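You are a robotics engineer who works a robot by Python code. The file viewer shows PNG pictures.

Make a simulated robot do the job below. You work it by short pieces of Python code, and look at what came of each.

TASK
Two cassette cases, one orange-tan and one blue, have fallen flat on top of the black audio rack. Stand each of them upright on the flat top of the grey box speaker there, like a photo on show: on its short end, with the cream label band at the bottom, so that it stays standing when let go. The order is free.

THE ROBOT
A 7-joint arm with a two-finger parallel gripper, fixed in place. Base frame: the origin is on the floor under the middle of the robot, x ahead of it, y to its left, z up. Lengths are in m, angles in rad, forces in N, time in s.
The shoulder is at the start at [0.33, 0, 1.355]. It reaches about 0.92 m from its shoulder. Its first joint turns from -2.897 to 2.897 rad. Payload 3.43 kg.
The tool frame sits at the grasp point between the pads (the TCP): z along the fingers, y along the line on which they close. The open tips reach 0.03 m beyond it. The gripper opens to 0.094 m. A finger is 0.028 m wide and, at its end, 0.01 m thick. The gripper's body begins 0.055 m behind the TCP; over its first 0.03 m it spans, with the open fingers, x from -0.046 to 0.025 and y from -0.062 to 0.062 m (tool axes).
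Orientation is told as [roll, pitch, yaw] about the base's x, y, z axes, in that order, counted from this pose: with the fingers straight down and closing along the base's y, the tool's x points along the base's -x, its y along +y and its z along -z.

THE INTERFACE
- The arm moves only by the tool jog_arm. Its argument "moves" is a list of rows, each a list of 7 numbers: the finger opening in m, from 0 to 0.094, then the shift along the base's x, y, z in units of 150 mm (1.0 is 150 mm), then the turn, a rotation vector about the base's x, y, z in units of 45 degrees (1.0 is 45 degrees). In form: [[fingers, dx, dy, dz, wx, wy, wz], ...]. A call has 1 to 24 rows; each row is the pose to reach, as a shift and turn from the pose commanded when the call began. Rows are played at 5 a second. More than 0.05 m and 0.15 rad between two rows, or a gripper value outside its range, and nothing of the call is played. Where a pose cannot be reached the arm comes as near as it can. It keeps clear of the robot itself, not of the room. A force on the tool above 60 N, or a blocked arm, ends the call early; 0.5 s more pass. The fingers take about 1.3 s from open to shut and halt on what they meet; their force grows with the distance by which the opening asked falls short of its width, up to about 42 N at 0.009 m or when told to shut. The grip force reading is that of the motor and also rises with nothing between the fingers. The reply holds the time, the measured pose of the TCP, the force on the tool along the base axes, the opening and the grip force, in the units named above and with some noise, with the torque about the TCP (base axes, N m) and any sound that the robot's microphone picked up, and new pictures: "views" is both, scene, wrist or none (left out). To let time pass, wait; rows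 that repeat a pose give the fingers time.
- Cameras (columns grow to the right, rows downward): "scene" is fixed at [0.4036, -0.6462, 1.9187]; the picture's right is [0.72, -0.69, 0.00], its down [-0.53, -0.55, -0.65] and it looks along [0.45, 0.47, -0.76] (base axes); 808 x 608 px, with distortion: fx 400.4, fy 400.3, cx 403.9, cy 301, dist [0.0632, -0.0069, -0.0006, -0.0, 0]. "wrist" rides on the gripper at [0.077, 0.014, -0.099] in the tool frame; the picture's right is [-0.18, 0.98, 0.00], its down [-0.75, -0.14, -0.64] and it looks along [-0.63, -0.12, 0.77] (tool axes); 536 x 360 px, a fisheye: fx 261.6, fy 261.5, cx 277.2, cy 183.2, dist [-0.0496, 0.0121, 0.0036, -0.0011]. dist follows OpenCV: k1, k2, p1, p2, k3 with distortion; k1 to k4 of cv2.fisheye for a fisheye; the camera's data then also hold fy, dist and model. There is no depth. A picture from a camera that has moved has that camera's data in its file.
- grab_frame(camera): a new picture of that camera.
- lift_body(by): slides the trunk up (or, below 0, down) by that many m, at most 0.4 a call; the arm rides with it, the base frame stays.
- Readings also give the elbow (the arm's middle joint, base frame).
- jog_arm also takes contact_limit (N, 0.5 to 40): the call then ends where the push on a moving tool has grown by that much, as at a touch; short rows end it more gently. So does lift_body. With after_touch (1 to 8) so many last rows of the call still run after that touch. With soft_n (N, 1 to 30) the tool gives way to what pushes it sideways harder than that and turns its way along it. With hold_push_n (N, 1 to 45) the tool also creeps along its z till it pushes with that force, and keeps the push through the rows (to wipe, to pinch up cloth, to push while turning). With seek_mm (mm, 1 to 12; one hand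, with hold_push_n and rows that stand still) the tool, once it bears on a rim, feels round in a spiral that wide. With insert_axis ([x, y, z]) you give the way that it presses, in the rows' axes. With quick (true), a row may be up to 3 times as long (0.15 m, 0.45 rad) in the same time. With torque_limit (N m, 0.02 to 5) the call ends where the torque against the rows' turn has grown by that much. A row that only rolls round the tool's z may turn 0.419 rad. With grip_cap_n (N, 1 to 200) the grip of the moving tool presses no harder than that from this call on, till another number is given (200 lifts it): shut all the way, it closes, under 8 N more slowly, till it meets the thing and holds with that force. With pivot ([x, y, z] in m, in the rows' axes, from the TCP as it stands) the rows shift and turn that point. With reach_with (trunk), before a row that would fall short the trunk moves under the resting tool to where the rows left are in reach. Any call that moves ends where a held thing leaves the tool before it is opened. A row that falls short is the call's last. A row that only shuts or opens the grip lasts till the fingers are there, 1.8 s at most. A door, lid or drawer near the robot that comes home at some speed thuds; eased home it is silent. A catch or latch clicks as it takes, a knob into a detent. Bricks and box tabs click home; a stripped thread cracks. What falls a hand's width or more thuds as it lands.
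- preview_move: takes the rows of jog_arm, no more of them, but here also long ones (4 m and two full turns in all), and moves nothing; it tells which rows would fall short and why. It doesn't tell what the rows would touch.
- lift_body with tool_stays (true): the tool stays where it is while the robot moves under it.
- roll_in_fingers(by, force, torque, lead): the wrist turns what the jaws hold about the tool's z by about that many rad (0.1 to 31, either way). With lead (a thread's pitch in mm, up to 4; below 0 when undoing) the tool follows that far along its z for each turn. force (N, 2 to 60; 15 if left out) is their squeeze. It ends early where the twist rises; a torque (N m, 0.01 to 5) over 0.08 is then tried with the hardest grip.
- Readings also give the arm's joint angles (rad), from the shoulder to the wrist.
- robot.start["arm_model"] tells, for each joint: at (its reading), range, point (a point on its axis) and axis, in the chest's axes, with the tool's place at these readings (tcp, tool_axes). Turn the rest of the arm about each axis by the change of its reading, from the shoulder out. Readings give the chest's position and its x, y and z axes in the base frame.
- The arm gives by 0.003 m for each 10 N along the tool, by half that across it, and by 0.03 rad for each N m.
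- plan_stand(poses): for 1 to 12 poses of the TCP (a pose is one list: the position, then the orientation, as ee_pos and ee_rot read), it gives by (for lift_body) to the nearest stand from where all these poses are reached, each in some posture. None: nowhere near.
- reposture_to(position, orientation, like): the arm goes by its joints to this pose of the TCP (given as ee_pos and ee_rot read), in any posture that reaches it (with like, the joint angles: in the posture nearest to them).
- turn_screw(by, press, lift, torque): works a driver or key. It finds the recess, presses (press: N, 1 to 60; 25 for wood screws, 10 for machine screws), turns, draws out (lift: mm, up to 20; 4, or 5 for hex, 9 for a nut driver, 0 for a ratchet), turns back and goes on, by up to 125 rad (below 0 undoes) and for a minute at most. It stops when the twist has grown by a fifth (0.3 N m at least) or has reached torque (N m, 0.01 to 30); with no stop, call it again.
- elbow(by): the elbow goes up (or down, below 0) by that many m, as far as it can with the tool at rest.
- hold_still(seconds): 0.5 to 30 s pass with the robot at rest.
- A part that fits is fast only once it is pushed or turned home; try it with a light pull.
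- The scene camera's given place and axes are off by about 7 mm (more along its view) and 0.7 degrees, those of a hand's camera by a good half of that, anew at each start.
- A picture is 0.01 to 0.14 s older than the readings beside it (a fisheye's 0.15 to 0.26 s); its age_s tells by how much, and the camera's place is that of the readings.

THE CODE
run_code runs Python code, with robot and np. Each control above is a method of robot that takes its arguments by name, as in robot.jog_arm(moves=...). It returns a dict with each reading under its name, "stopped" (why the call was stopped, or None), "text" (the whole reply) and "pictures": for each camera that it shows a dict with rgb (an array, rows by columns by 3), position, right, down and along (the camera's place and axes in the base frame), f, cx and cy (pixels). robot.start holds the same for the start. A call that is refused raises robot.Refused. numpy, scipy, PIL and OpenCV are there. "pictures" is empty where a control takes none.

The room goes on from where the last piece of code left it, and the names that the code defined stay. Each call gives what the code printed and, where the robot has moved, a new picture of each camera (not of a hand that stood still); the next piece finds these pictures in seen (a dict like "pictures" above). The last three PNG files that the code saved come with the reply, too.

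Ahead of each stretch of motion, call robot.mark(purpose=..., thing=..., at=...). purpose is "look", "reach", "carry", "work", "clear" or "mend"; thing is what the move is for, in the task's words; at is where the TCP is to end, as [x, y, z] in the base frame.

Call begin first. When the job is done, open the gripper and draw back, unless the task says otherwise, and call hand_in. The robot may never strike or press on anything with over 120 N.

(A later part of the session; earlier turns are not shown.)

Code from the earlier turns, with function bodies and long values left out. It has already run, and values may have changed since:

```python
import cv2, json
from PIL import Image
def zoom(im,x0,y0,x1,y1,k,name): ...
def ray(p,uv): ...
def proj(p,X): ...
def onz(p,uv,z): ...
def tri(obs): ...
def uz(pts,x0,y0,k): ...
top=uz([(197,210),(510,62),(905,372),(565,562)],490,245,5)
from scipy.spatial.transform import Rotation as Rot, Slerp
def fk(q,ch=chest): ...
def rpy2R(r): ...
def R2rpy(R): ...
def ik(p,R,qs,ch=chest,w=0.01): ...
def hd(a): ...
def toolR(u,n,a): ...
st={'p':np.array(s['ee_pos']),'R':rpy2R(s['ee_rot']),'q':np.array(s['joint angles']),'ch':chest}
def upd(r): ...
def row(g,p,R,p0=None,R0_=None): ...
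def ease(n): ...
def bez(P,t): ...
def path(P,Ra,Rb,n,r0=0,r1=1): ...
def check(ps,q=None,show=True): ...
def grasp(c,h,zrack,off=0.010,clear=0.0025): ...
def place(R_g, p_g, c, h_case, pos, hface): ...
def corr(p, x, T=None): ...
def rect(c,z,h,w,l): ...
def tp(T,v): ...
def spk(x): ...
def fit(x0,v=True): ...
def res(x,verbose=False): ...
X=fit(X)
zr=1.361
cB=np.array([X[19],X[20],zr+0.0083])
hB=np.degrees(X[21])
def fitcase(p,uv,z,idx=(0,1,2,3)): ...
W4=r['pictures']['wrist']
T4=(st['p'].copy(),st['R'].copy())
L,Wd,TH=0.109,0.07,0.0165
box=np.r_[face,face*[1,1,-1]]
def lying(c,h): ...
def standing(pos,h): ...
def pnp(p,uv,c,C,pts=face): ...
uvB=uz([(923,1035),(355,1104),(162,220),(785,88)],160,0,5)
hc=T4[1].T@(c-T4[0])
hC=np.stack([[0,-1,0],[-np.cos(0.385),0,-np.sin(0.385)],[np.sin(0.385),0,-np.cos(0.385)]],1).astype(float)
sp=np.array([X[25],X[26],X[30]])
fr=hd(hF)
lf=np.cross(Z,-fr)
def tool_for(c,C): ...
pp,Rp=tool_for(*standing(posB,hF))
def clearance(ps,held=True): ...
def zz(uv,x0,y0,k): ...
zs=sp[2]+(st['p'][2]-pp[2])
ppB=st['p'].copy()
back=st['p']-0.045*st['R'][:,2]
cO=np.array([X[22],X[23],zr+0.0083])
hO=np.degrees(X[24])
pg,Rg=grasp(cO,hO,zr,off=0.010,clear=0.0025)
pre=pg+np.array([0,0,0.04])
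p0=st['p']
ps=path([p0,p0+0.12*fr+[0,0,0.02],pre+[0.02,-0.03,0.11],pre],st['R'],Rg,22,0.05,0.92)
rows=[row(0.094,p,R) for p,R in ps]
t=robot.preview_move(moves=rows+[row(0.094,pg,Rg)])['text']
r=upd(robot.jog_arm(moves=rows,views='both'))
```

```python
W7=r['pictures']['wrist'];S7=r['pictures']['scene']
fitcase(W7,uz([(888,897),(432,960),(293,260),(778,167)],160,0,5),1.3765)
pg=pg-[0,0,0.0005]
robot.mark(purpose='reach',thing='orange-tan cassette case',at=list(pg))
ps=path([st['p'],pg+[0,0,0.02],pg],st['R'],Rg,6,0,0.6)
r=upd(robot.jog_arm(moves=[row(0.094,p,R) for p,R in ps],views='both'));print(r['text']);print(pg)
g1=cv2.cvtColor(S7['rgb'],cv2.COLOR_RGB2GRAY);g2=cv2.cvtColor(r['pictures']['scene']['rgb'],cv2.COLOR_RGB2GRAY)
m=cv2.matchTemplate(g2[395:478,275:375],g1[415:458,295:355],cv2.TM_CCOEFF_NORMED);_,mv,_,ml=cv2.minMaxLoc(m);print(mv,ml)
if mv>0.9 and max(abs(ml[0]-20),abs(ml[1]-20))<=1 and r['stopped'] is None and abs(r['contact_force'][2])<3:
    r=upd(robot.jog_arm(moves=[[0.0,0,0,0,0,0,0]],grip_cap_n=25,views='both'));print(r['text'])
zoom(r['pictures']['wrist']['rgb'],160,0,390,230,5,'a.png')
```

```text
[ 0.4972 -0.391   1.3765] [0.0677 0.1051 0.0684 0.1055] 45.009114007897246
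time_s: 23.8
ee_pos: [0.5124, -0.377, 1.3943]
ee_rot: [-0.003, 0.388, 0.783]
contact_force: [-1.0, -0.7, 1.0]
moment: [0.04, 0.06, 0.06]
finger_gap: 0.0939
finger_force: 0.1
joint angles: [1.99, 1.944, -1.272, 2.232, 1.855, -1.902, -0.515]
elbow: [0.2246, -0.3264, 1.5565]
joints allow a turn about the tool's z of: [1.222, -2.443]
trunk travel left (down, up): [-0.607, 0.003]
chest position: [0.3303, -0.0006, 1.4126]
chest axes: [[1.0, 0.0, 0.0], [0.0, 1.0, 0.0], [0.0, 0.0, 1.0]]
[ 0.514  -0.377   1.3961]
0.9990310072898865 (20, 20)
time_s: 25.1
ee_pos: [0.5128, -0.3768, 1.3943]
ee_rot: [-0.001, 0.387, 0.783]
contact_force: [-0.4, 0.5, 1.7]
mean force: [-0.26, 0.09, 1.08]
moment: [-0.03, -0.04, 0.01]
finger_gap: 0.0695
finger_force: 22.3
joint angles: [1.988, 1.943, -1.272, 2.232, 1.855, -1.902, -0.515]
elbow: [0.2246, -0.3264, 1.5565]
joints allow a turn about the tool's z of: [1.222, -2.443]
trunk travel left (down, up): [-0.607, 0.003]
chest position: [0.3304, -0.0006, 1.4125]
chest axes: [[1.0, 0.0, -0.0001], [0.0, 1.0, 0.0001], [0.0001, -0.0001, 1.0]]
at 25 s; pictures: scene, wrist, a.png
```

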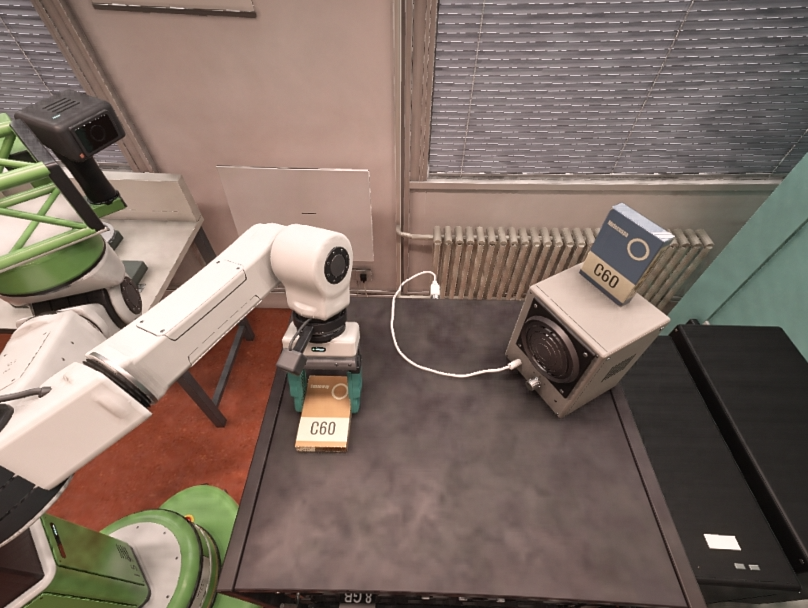

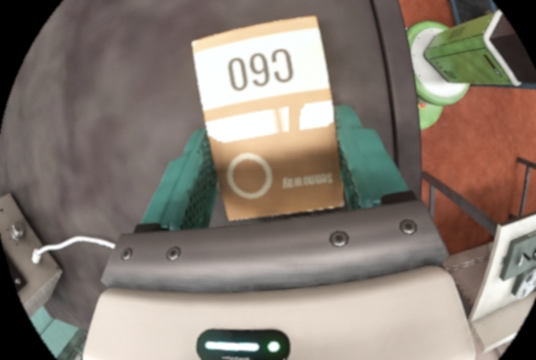

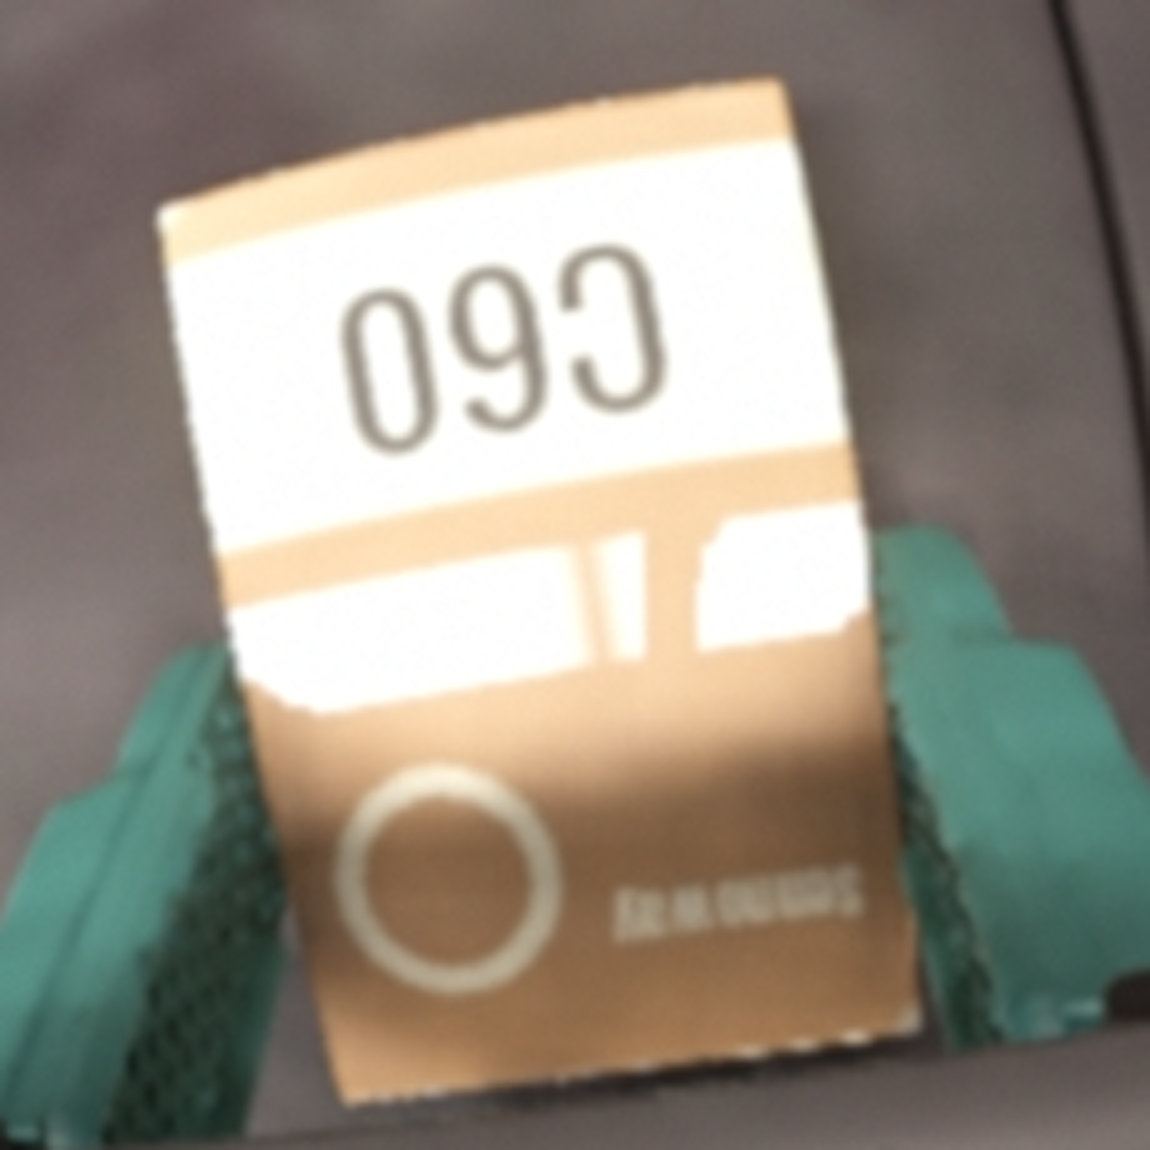

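```python
W8=r['pictures']['wrist'];S8=r['pictures']['scene']
uvO=uz([(924,1030),(347,1106),(157,208),(785,77)],160,0,5)
c,C=lying(cO,hO);c2,C2=pnp(W8,uvO,c,C);print('in hand O',st['R'].T@(c2-st['p']))
c,C=lying(cB,hB);c3,C3=pnp(W4,uvB,c,C);print('in hand B',T4[1].T@(c3-T4[0]))
sp[2]=zs
ppO=ppB+0.047*fr-0.027*lf+[0,0,0.001]
sc=corr(S8,X[:6])
img=cv2.resize(S8['rgb'][170:400,490:700],None,fx=5,fy=5,interpolation=cv2.INTER_CUBIC)
# offset between model and picture, from the blue case's foot
footB=(ppB+(hc+box@hC.T)@Rp.T)[[2,3,7,6]];footO=(ppO+(hc+box@hC.T)@Rp.T)[[2,3,7,6]];footO[:,2]=footB[:,2]
for F,col in ((footB,(0,255,0)),(footO,(255,0,0))):
    cv2.polylines(img,[zz(proj(sc,F),490,170,5).astype(np.int32)],True,col,1)
Image.fromarray(img).save('a.png')
K=onz(sc,top,zs);print((K-sp)@fr,(K-sp)@lf);print((footB-sp)@fr,(footB-sp)@lf);print((footO-sp)@fr,(footO-sp)@lf)
p0=st['p']
ps=path([p0,p0+[0,0,0.12],p0+[0.06,-0.11,0.2],ppO+0.10*fr+[0,0,0.05],ppO+[0,0,0.015]],st['R'],Rp,24,0.08,0.88)
check(ps);clearance(ps)
cBl=footB.mean(0)
print('gap to blue',[round(((p+(hc+box@hC.T)@R.T-cBl)@fr).min()-TH/2,3) for p,R in ps[-8:]])
rows=[row(0.0,p,R) for p,R in ps]
print(robot.preview_move(moves=rows)['text'])
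```

```text
pnp [ 0.0002  0.0006 -0.0007 -0.0165  0.007  -0.002 ] [ 0.2 -0.  -0.1 -0.1 -0.1  0.1  0.   0.1]
in hand O [ 0.0088 -0.0007  0.0313]
pnp [ 0.001   0.0003 -0.0016 -0.0103  0.026   0.0041] [ 0.1 -0.1 -0.2 -0.  -0.   0.2  0.1 -0.1]
in hand B [ 0.0054 -0.0006  0.0331]
[ 0.0614 -0.0515 -0.0509  0.0616] [ 0.0597  0.0607 -0.0643 -0.0643]
[-0.0171 -0.0171 -0.0336 -0.0336] [-0.0217  0.0483  0.0483 -0.0217]
[0.0299 0.0299 0.0134 0.0134] [-0.0487  0.0213  0.0213 -0.0487]
[ 0.513 -0.377  1.403] [ 1.99  1.95 -1.26  2.22  1.87 -1.91 -0.52] 0.0 [ 0.225 -0.326  1.562] [0 0]
[ 0.513 -0.378  1.414] [ 1.99  1.97 -1.24  2.2   1.89 -1.92 -0.53] 0.0 [ 0.226 -0.323  1.568] [0.011 0.   ]
[ 0.515 -0.38   1.428] [ 1.98  1.99 -1.22  2.17  1.91 -1.94 -0.55] 0.0 [ 0.228 -0.321  1.574] [0.014 0.   ]
[ 0.517 -0.384  1.443] [ 2.    1.99 -1.18  2.13  1.93 -1.93 -0.55] 0.0 [ 0.224 -0.319  1.576] [0.016 0.06 ]
[ 0.52  -0.389  1.459] [ 2.01  1.98 -1.13  2.08  1.95 -1.92 -0.55] 0.0 [ 0.22  -0.317  1.577] [0.018 0.089]
[ 0.525 -0.397  1.477] [ 2.02  1.98 -1.09  2.02  1.97 -1.9  -0.54] 0.0 [ 0.217 -0.316  1.576] [0.02  0.098]
[ 0.531 -0.406  1.495] [ 2.02  1.97 -1.06  1.95  1.99 -1.87 -0.52] 0.0 [ 0.216 -0.316  1.575] [0.021 0.106]
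[ 0.539 -0.418  1.513] [ 2.01  1.97 -1.02  1.87  1.99 -1.85 -0.51] 0.0 [ 0.217 -0.317  1.574] [0.023 0.113]
[ 0.549 -0.431  1.531] [ 1.99  1.96 -1.    1.79  1.99 -1.81 -0.49] 0.0 [ 0.221 -0.32   1.572] [0.024 0.118]
[ 0.561 -0.446  1.548] [ 1.97  1.95 -0.98  1.71  1.99 -1.77 -0.47] 0.0 [ 0.227 -0.322  1.57 ] [0.025 0.122]
[ 0.574 -0.461  1.565] [ 1.95  1.94 -0.96  1.63  1.98 -1.72 -0.44] 0.0 [ 0.234 -0.326  1.568] [0.026 0.124]
[ 0.589 -0.477  1.58 ] [ 1.92  1.93 -0.95  1.56  1.96 -1.67 -0.41] 0.0 [ 0.242 -0.33   1.565] [0.026 0.125]
[ 0.604 -0.493  1.593] [ 1.89  1.92 -0.94  1.49  1.94 -1.6  -0.38] 0.0 [ 0.252 -0.334  1.561] [0.026 0.125]
[ 0.621 -0.508  1.605] [ 1.86  1.91 -0.93  1.44  1.92 -1.53 -0.34] 0.0 [ 0.261 -0.338  1.556] [0.025 0.124]
[ 0.638 -0.523  1.614] [ 1.83  1.89 -0.93  1.4   1.89 -1.45 -0.29] 0.0 [ 0.27  -0.342  1.55 ] [0.024 0.122]
[ 0.655 -0.536  1.622] [ 1.81  1.87 -0.92  1.37  1.86 -1.36 -0.24] 0.0 [ 0.278 -0.346  1.543] [0.023 0.118]
[ 0.673 -0.547  1.627] [ 1.78  1.85 -0.93  1.36  1.82 -1.27 -0.18] 0.0 [ 0.285 -0.35   1.535] [0.021 0.113]
[ 0.689 -0.557  1.631] [ 1.76  1.82 -0.94  1.36  1.77 -1.17 -0.12] 0.0 [ 0.292 -0.354  1.526] [0.02  0.106]
[ 0.705 -0.566  1.632] [ 1.75  1.8  -0.95  1.37  1.72 -1.08 -0.04] 0.0 [ 0.298 -0.357  1.517] [0.018 0.098]
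[ 0.72  -0.572  1.632] [ 1.72  1.78 -0.96  1.36  1.68 -1.02 -0.  ] 0.0 [ 0.307 -0.359  1.512] [0.016 0.059]
[ 0.733 -0.578  1.63 ] [ 1.68  1.79 -0.97  1.31  1.68 -1.01 -0.02] 0.0 [ 0.321 -0.36   1.513] [0.014 0.   ]
[ 0.744 -0.582  1.628] [ 1.65  1.79 -0.98  1.27  1.67 -1.01 -0.04] 0.0 [ 0.333 -0.359  1.514] [0.012 0.   ]
[ 0.754 -0.584  1.626] [ 1.62  1.79 -0.99  1.24  1.67 -1.   -0.05] 0.0 [ 0.343 -0.359  1.514] [0.01 0.  ]
[ 0.761 -0.586  1.623] [ 1.61  1.79 -1.    1.22  1.66 -1.   -0.06] 0.0 [ 0.349 -0.359  1.514] [0.008 0.   ]
   rack 0.006 spk 0.237;   rack 0.018 spk 0.236;   rack 0.031 spk 0.235;   rack 0.042 spk 0.230;   rack 0.053 spk 0.224;   rack 0.064 spk 0.216;   rack 0.075 spk 0.206;   rack 0.087 spk 0.193;   rack 0.099 spk 0.177;   rack 0.111 spk 0.160;   rack 0.123 spk 0.147;   rack 0.135 spk 0.137;   rack 0.147 spk 0.129;   rack 0.158 spk 0.120;   rack 0.168 spk 0.111;   rack 0.177 spk 0.088;   rack 0.184 spk 0.065;   rack 0.191 spk 0.045;   rack 0.196 spk 0.030;   rack 0.198 spk 0.025;   rack 0.197 spk 0.023;   rack 0.194 spk 0.021;   rack 0.192 spk 0.018;   rack 0.189 spk 0.016;
gap to blue [np.float64(0.115), np.float64(0.1), np.float64(0.087), np.float64(0.073), np.float64(0.059), np.float64(0.047), np.float64(0.038), np.float64(0.03)]
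every row is in reach
at 25 s; pictures: scene, wrist, a.png
```

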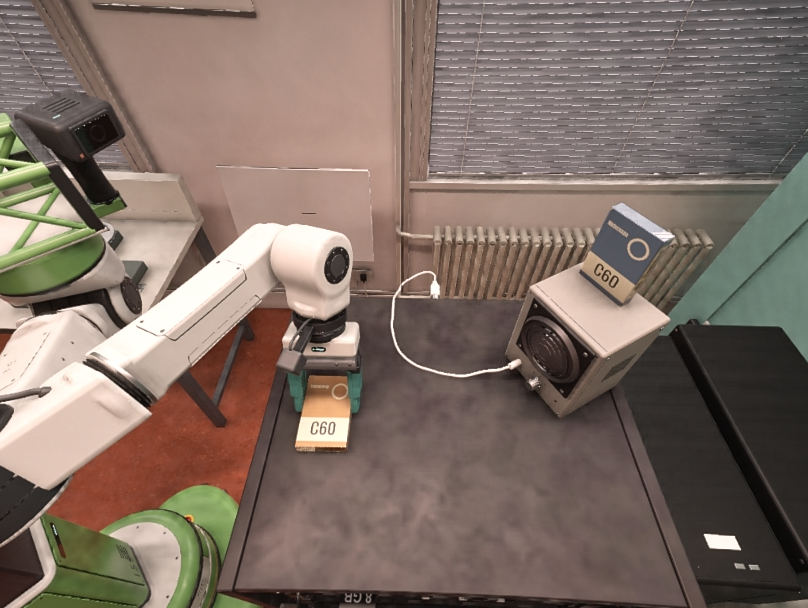

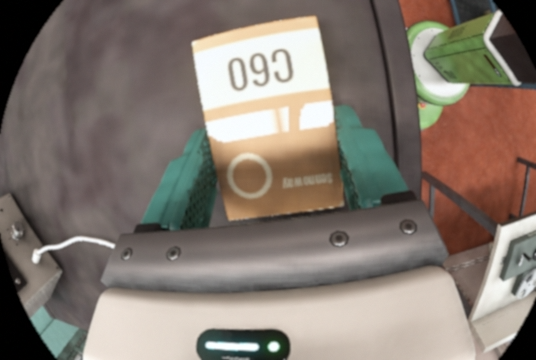

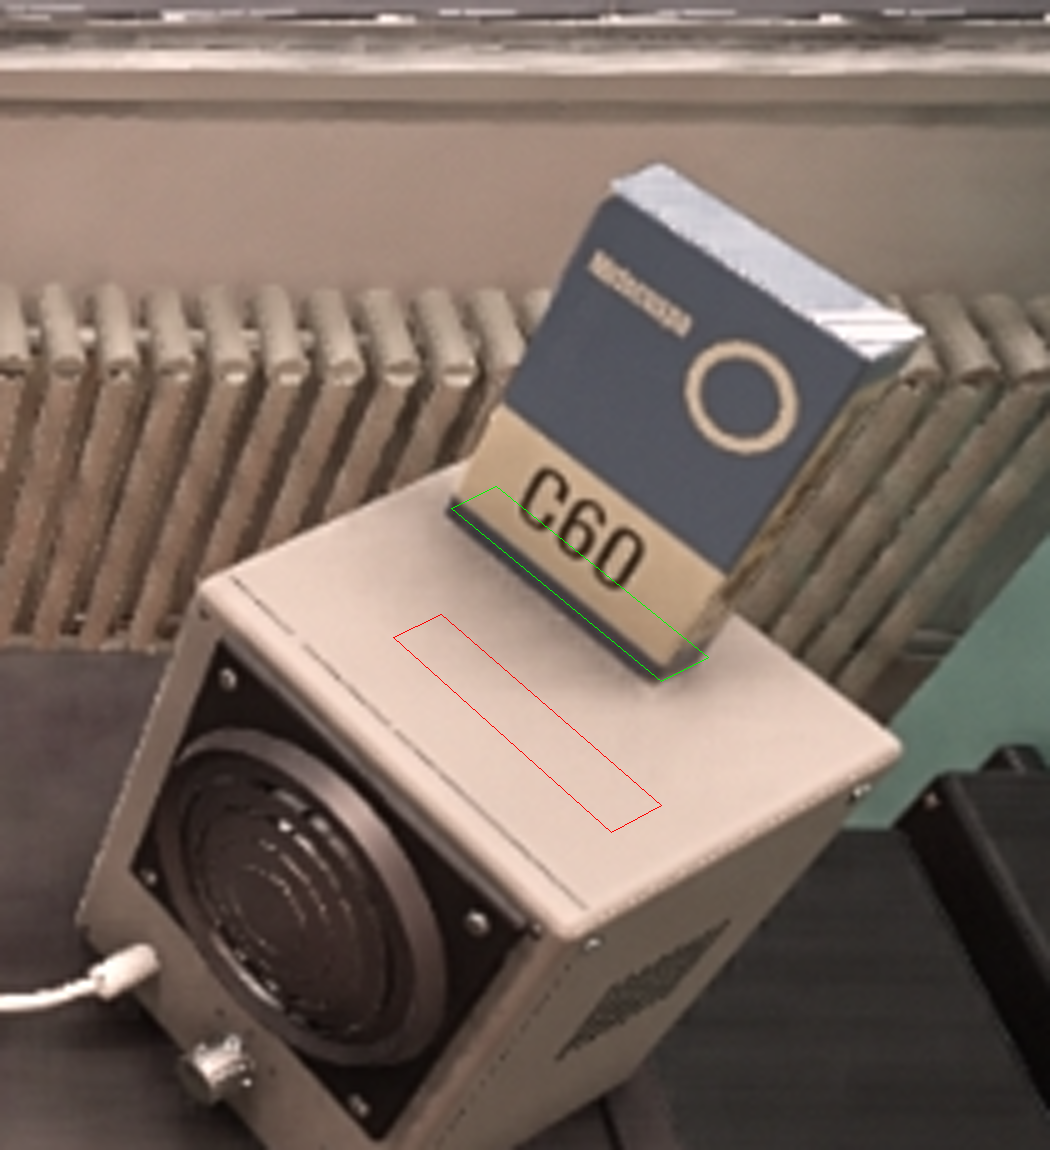

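```python
robot.mark(purpose='carry',thing='orange-tan cassette case',at=list(ppO))
r=upd(robot.jog_arm(moves=rows,views='both'));print(r['text']);print(ppO,R2rpy(Rp))
zoom(r['pictures']['wrist']['rgb'],160,0,390,230,5,'a.png')
zoom(r['pictures']['scene']['rgb'],490,170,700,400,5,'b.png')
```

```text
time_s: 30.3
ee_pos: [0.7612, -0.5869, 1.6233]
ee_rot: [-0.014, -1.179, -0.241]
contact_force: [-0.3, 0.2, -1.2]
moment: [0.01, 0.03, 0.01]
finger_gap: 0.0693
finger_force: 22.0
joint angles: [1.606, 1.808, -1.011, 1.21, 1.681, -0.995, -0.065]
elbow: [0.3464, -0.3577, 1.5152]
joints allow a turn about the tool's z of: [3.142, -2.793]
trunk travel left (down, up): [-0.607, 0.003]
chest position: [0.3304, 0.0005, 1.4105]
chest axes: [[1.0, 0.0, -0.0001], [0.0, 1.0, 0.0001], [0.0001, -0.0001, 1.0]]
[ 0.7605 -0.5863  1.6084] [-0.     -1.1858 -0.2529]
at 30 s; pictures: scene, wrist, a.png, b.png
```

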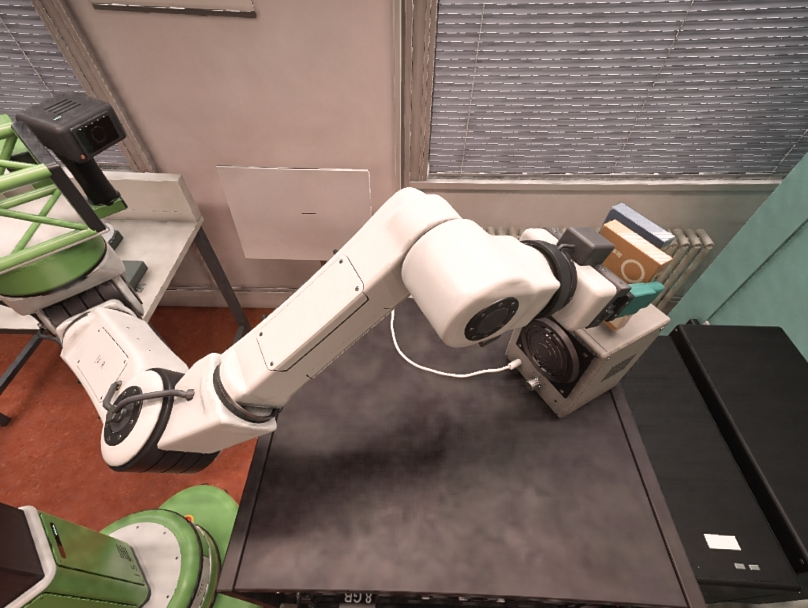

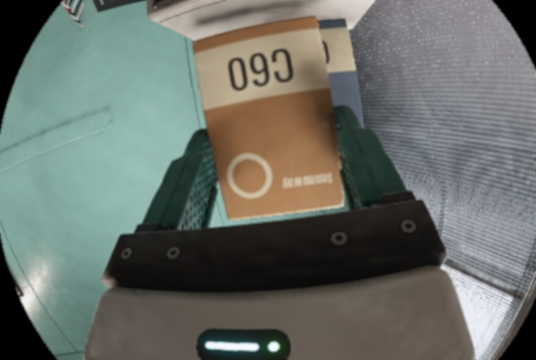

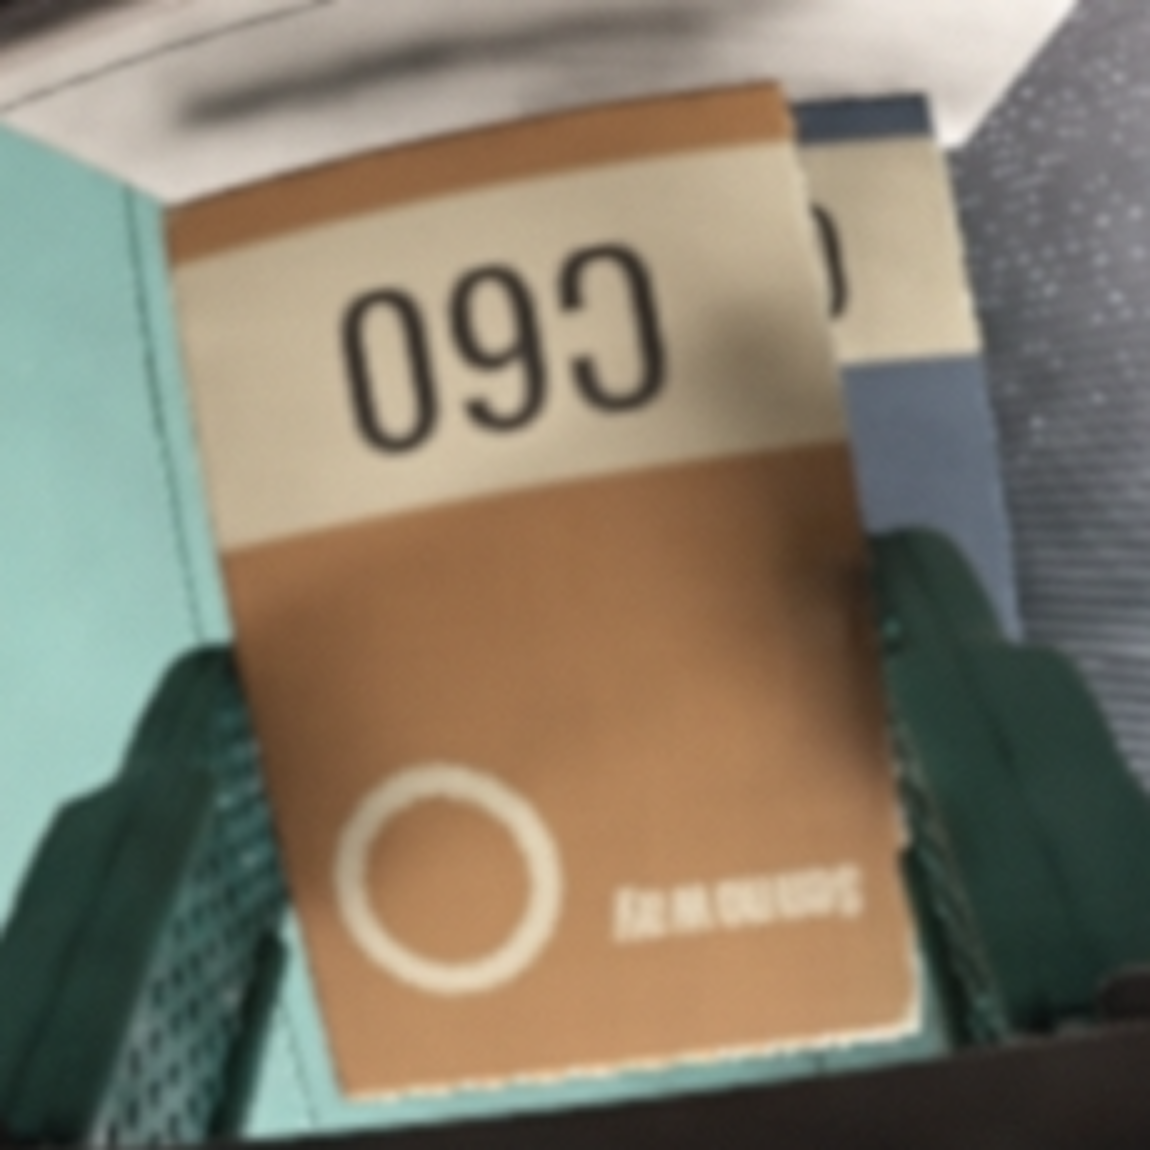

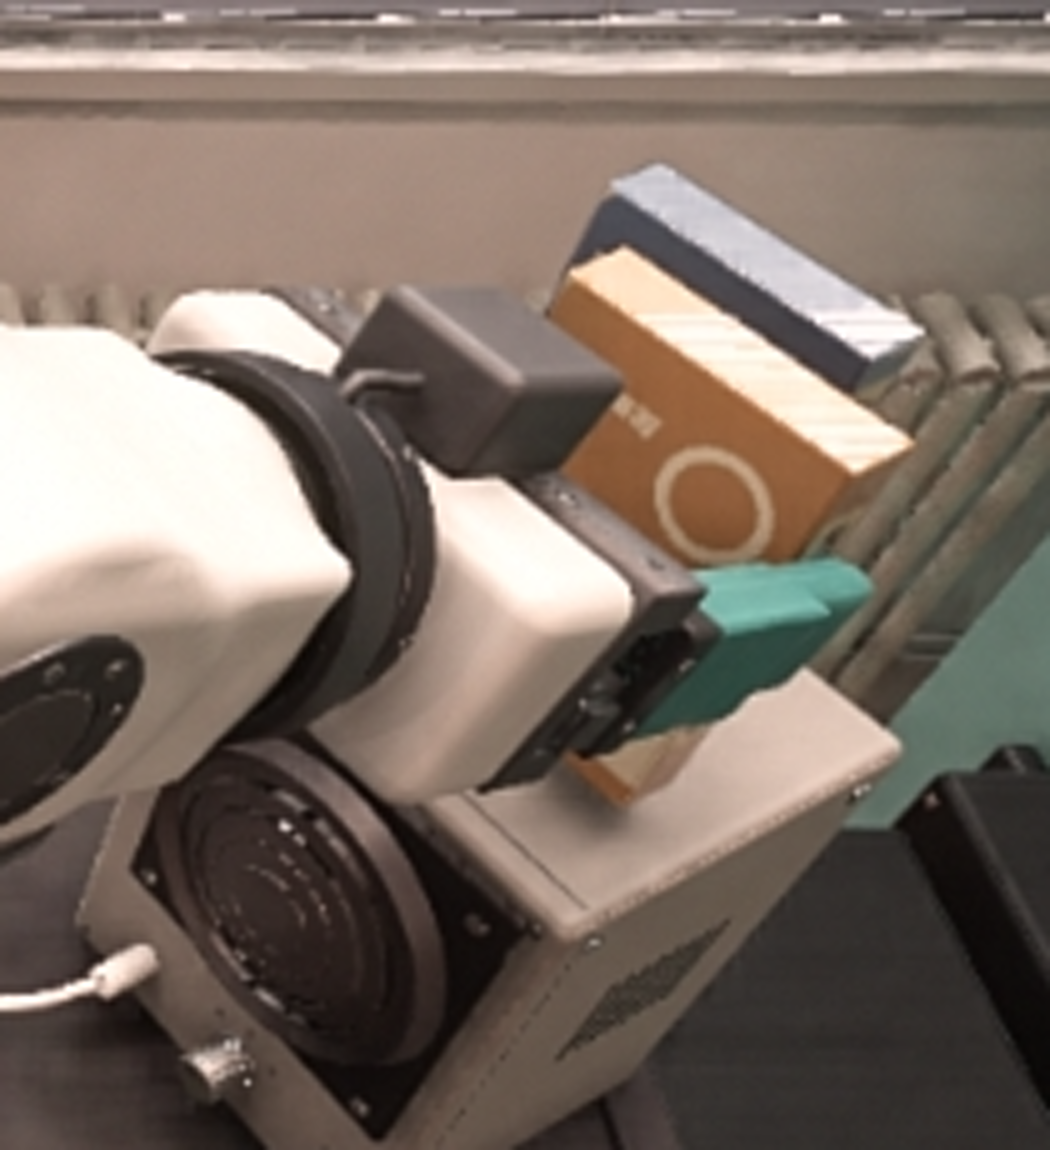

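```python
robot.mark(purpose='carry',thing='orange-tan cassette case',at=list(ppO))
w=Rot.from_matrix(Rp@st['R'].T).as_rotvec()*0.7;print(w)
dz=np.r_[0.004,0.008,0.0105,0.0105+0.0012*np.arange(1,11)]
rows=[[0.0,0,0,-d/0.15]+list(w*min(1,(i+1)/3)/(np.pi/4)) for i,d in enumerate(dz)]
r=upd(robot.jog_arm(moves=rows,contact_limit=2.5,views='both'));print(r['text'])
zoom(r['pictures']['wrist']['rgb'],160,0,390,230,5,'a.png')
zoom(r['pictures']['scene']['rgb'],490,170,700,400,5,'b.png')
```

```text
[ 0.0024 -0.0055  0.0008]
time_s: 32.5
ee_pos: [0.7597, -0.5865, 1.6112]
ee_rot: [0.002, -1.186, -0.252]
contact_force: [-0.2, 1.3, 2.1]
moment: [-0.07, -0.03, -0.01]
finger_gap: 0.0693
finger_force: 22.4
joint angles: [1.62, 1.777, -1.014, 1.248, 1.662, -0.976, -0.049]
elbow: [0.345, -0.3627, 1.5069]
joints allow a turn about the tool's z of: [3.142, -2.967]
trunk travel left (down, up): [-0.607, 0.003]
chest position: [0.3303, 0.0005, 1.4105]
chest axes: [[1.0, 0.0, -0.0001], [0.0, 1.0, 0.0001], [0.0001, -0.0001, 1.0]]
stopped in row 8: the force on the tool changed by as much as was asked; the commanded pose now lies on the row's line, as far along as the tool got
at 33 s; pictures: scene, wrist, a.png, b.png
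```

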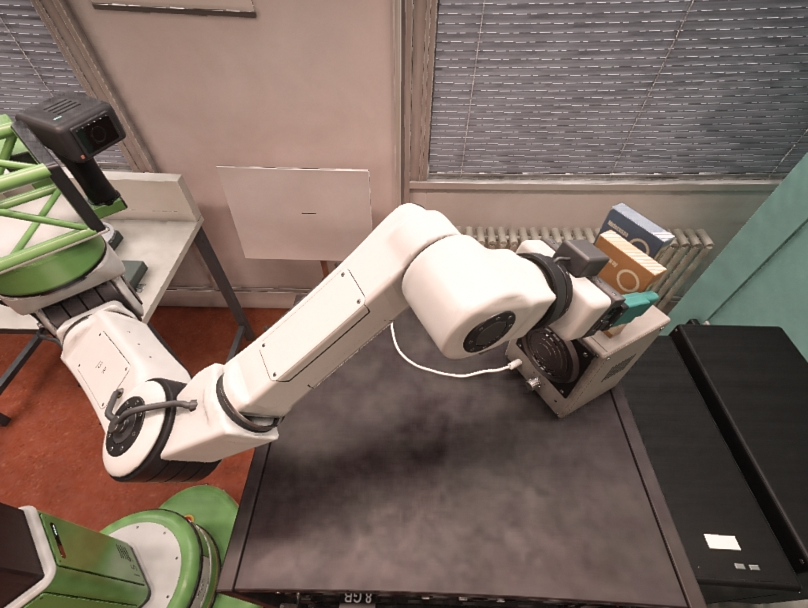

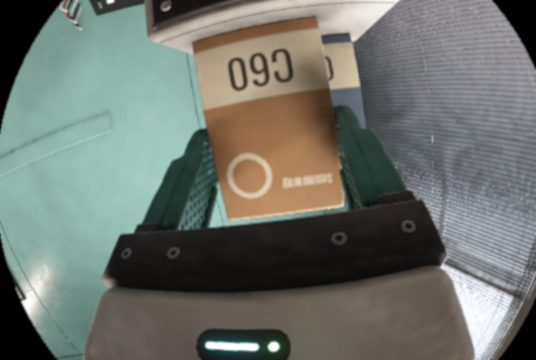

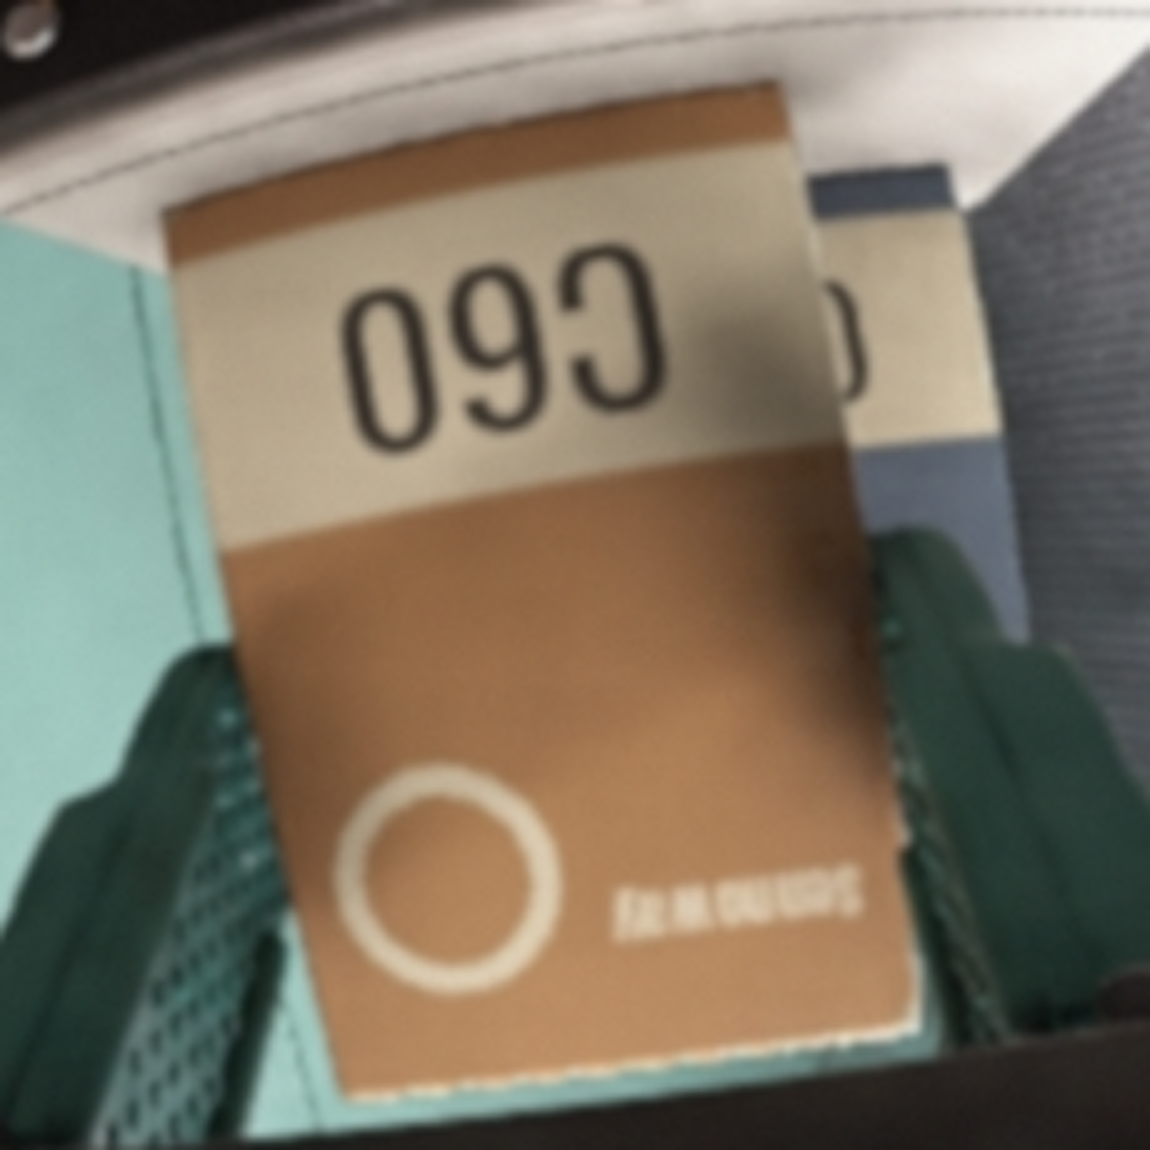

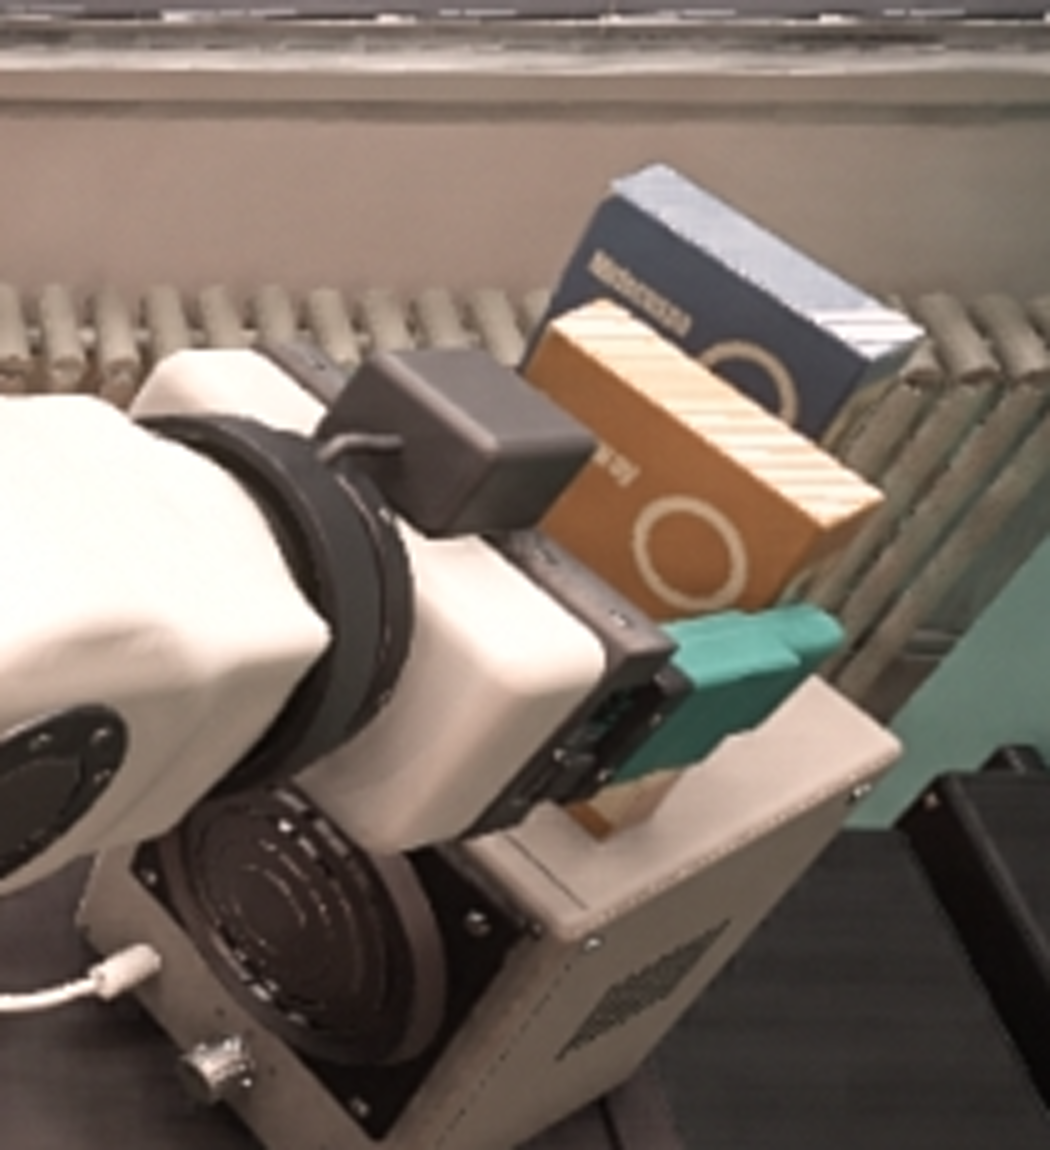

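```python
p0=st['p'];zt_=st['R'][:,2]
end=p0-0.13*zt_+0.04*lf
ps=path([p0,p0-0.05*zt_,p0-0.10*zt_,end],st['R'],st['R'],10)
check(ps)
rows=[[0.094,0,0,0,0,0,0]]+[row(0.094,p,R) for p,R in ps]
t=robot.preview_move(moves=rows)['text'];print(t)
if t.startswith('every'):
    robot.mark(purpose='clear',thing='orange-tan cassette case',at=list(end))
    r=upd(robot.jog_arm(moves=rows,views='both'));print(r['text'])
    zoom(r['pictures']['wrist']['rgb'],130,0,360,200,5,'a.png')
    zoom(r['pictures']['scene']['rgb'],490,170,700,400,5,'b.png')
```

```text
[ 0.753 -0.585  1.614] [ 1.64  1.78 -1.    1.26  1.67 -0.99 -0.05] 0.0 [ 0.338 -0.36   1.507] [0 0]
[ 0.741 -0.582  1.619] [ 1.66  1.78 -0.99  1.29  1.68 -0.99 -0.04] 0.0 [ 0.328 -0.359  1.508] [0.013 0.   ]
[ 0.727 -0.578  1.625] [ 1.7   1.78 -0.98  1.33  1.69 -1.01 -0.03] 0.0 [ 0.315 -0.359  1.509] [0.016 0.   ]
[ 0.711 -0.572  1.632] [ 1.74  1.78 -0.96  1.37  1.71 -1.02 -0.02] 0.0 [ 0.301 -0.358  1.511] [0.018 0.   ]
[ 0.696 -0.565  1.638] [ 1.78  1.79 -0.94  1.41  1.72 -1.03  0.  ] 0.0 [ 0.286 -0.356  1.512] [0.018 0.   ]
[ 0.682 -0.556  1.645] [ 1.82  1.79 -0.92  1.45  1.73 -1.05  0.02] 0.0 [ 0.272 -0.353  1.513] [0.018 0.   ]
[ 0.67  -0.546  1.65 ] [ 1.85  1.79 -0.9   1.5   1.74 -1.05  0.05] 0.0 [ 0.26  -0.351  1.515] [0.017 0.   ]
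[ 0.661 -0.535  1.655] [ 1.88  1.79 -0.89  1.55  1.74 -1.06  0.08] 0.0 [ 0.249 -0.348  1.516] [0.015 0.   ]
[ 0.656 -0.525  1.658] [ 1.9   1.8  -0.88  1.58  1.75 -1.06  0.1 ] 0.0 [ 0.241 -0.346  1.517] [0.012 0.   ]
[ 0.653 -0.518  1.66 ] [ 1.92  1.8  -0.87  1.61  1.75 -1.06  0.12] 0.0 [ 0.236 -0.344  1.517] [0.008 0.   ]
every row is in reach
time_s: 36.2
ee_pos: [0.6541, -0.5185, 1.6586]
ee_rot: [0.002, -1.186, -0.254]
contact_force: [0.1, -0.4, 0.8]
moment: [0.02, -0.02, 0.03]
finger_gap: 0.0941
finger_force: 0.1
joint angles: [1.916, 1.794, -0.873, 1.618, 1.737, -1.058, 0.134]
elbow: [0.2346, -0.3448, 1.5178]
joints allow a turn about the tool's z of: [2.967, -3.142]
trunk travel left (down, up): [-0.607, 0.003]
chest position: [0.3311, 0.0004, 1.4108]
chest axes: [[1.0, 0.0, 0.0], [0.0, 1.0, 0.0], [0.0, 0.0, 1.0]]
at 36 s; pictures: scene, wrist, a.png, b.png
```

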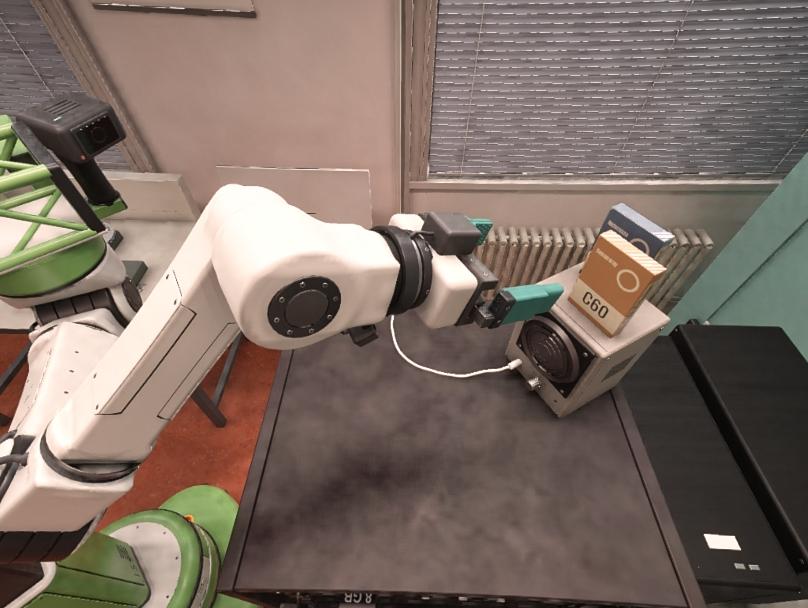

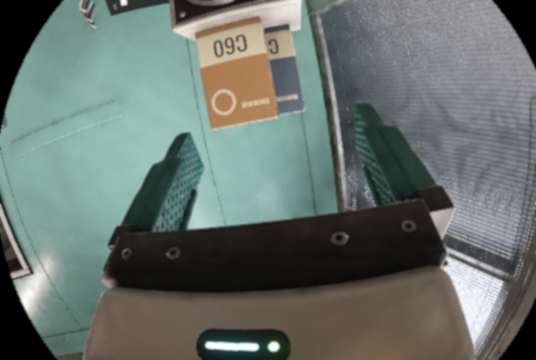

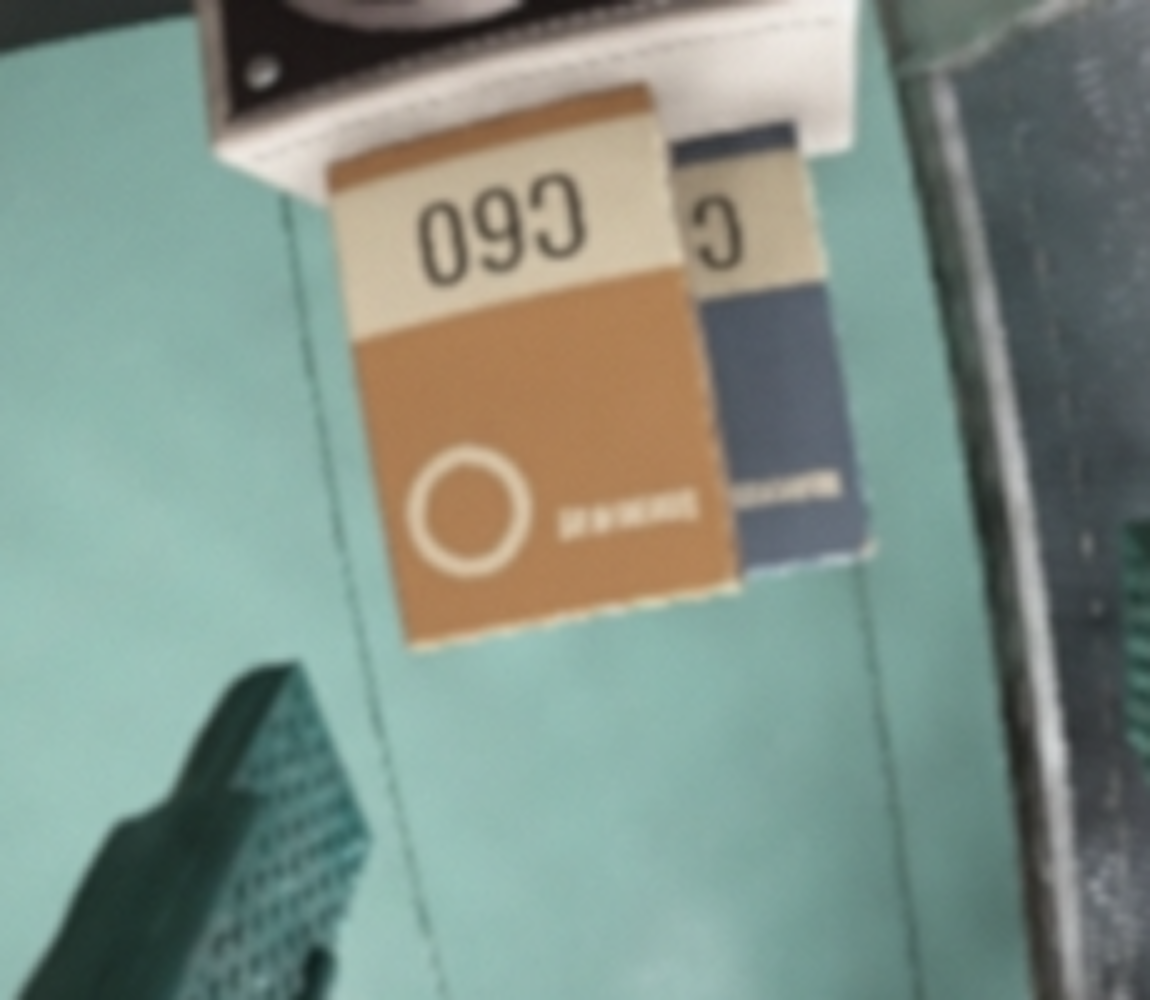

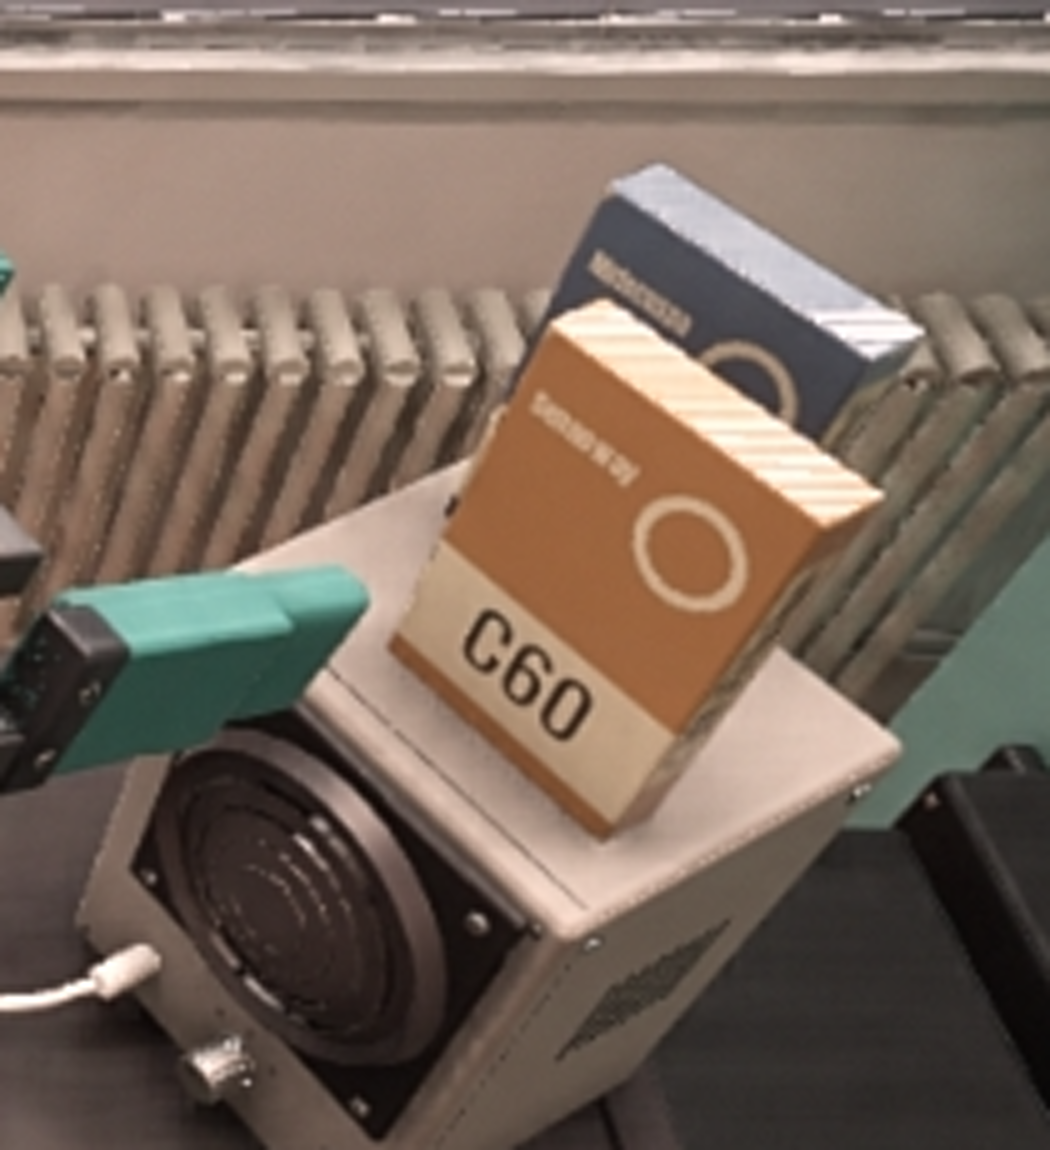

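Request:
hand_in()

```text
Handed in.
```

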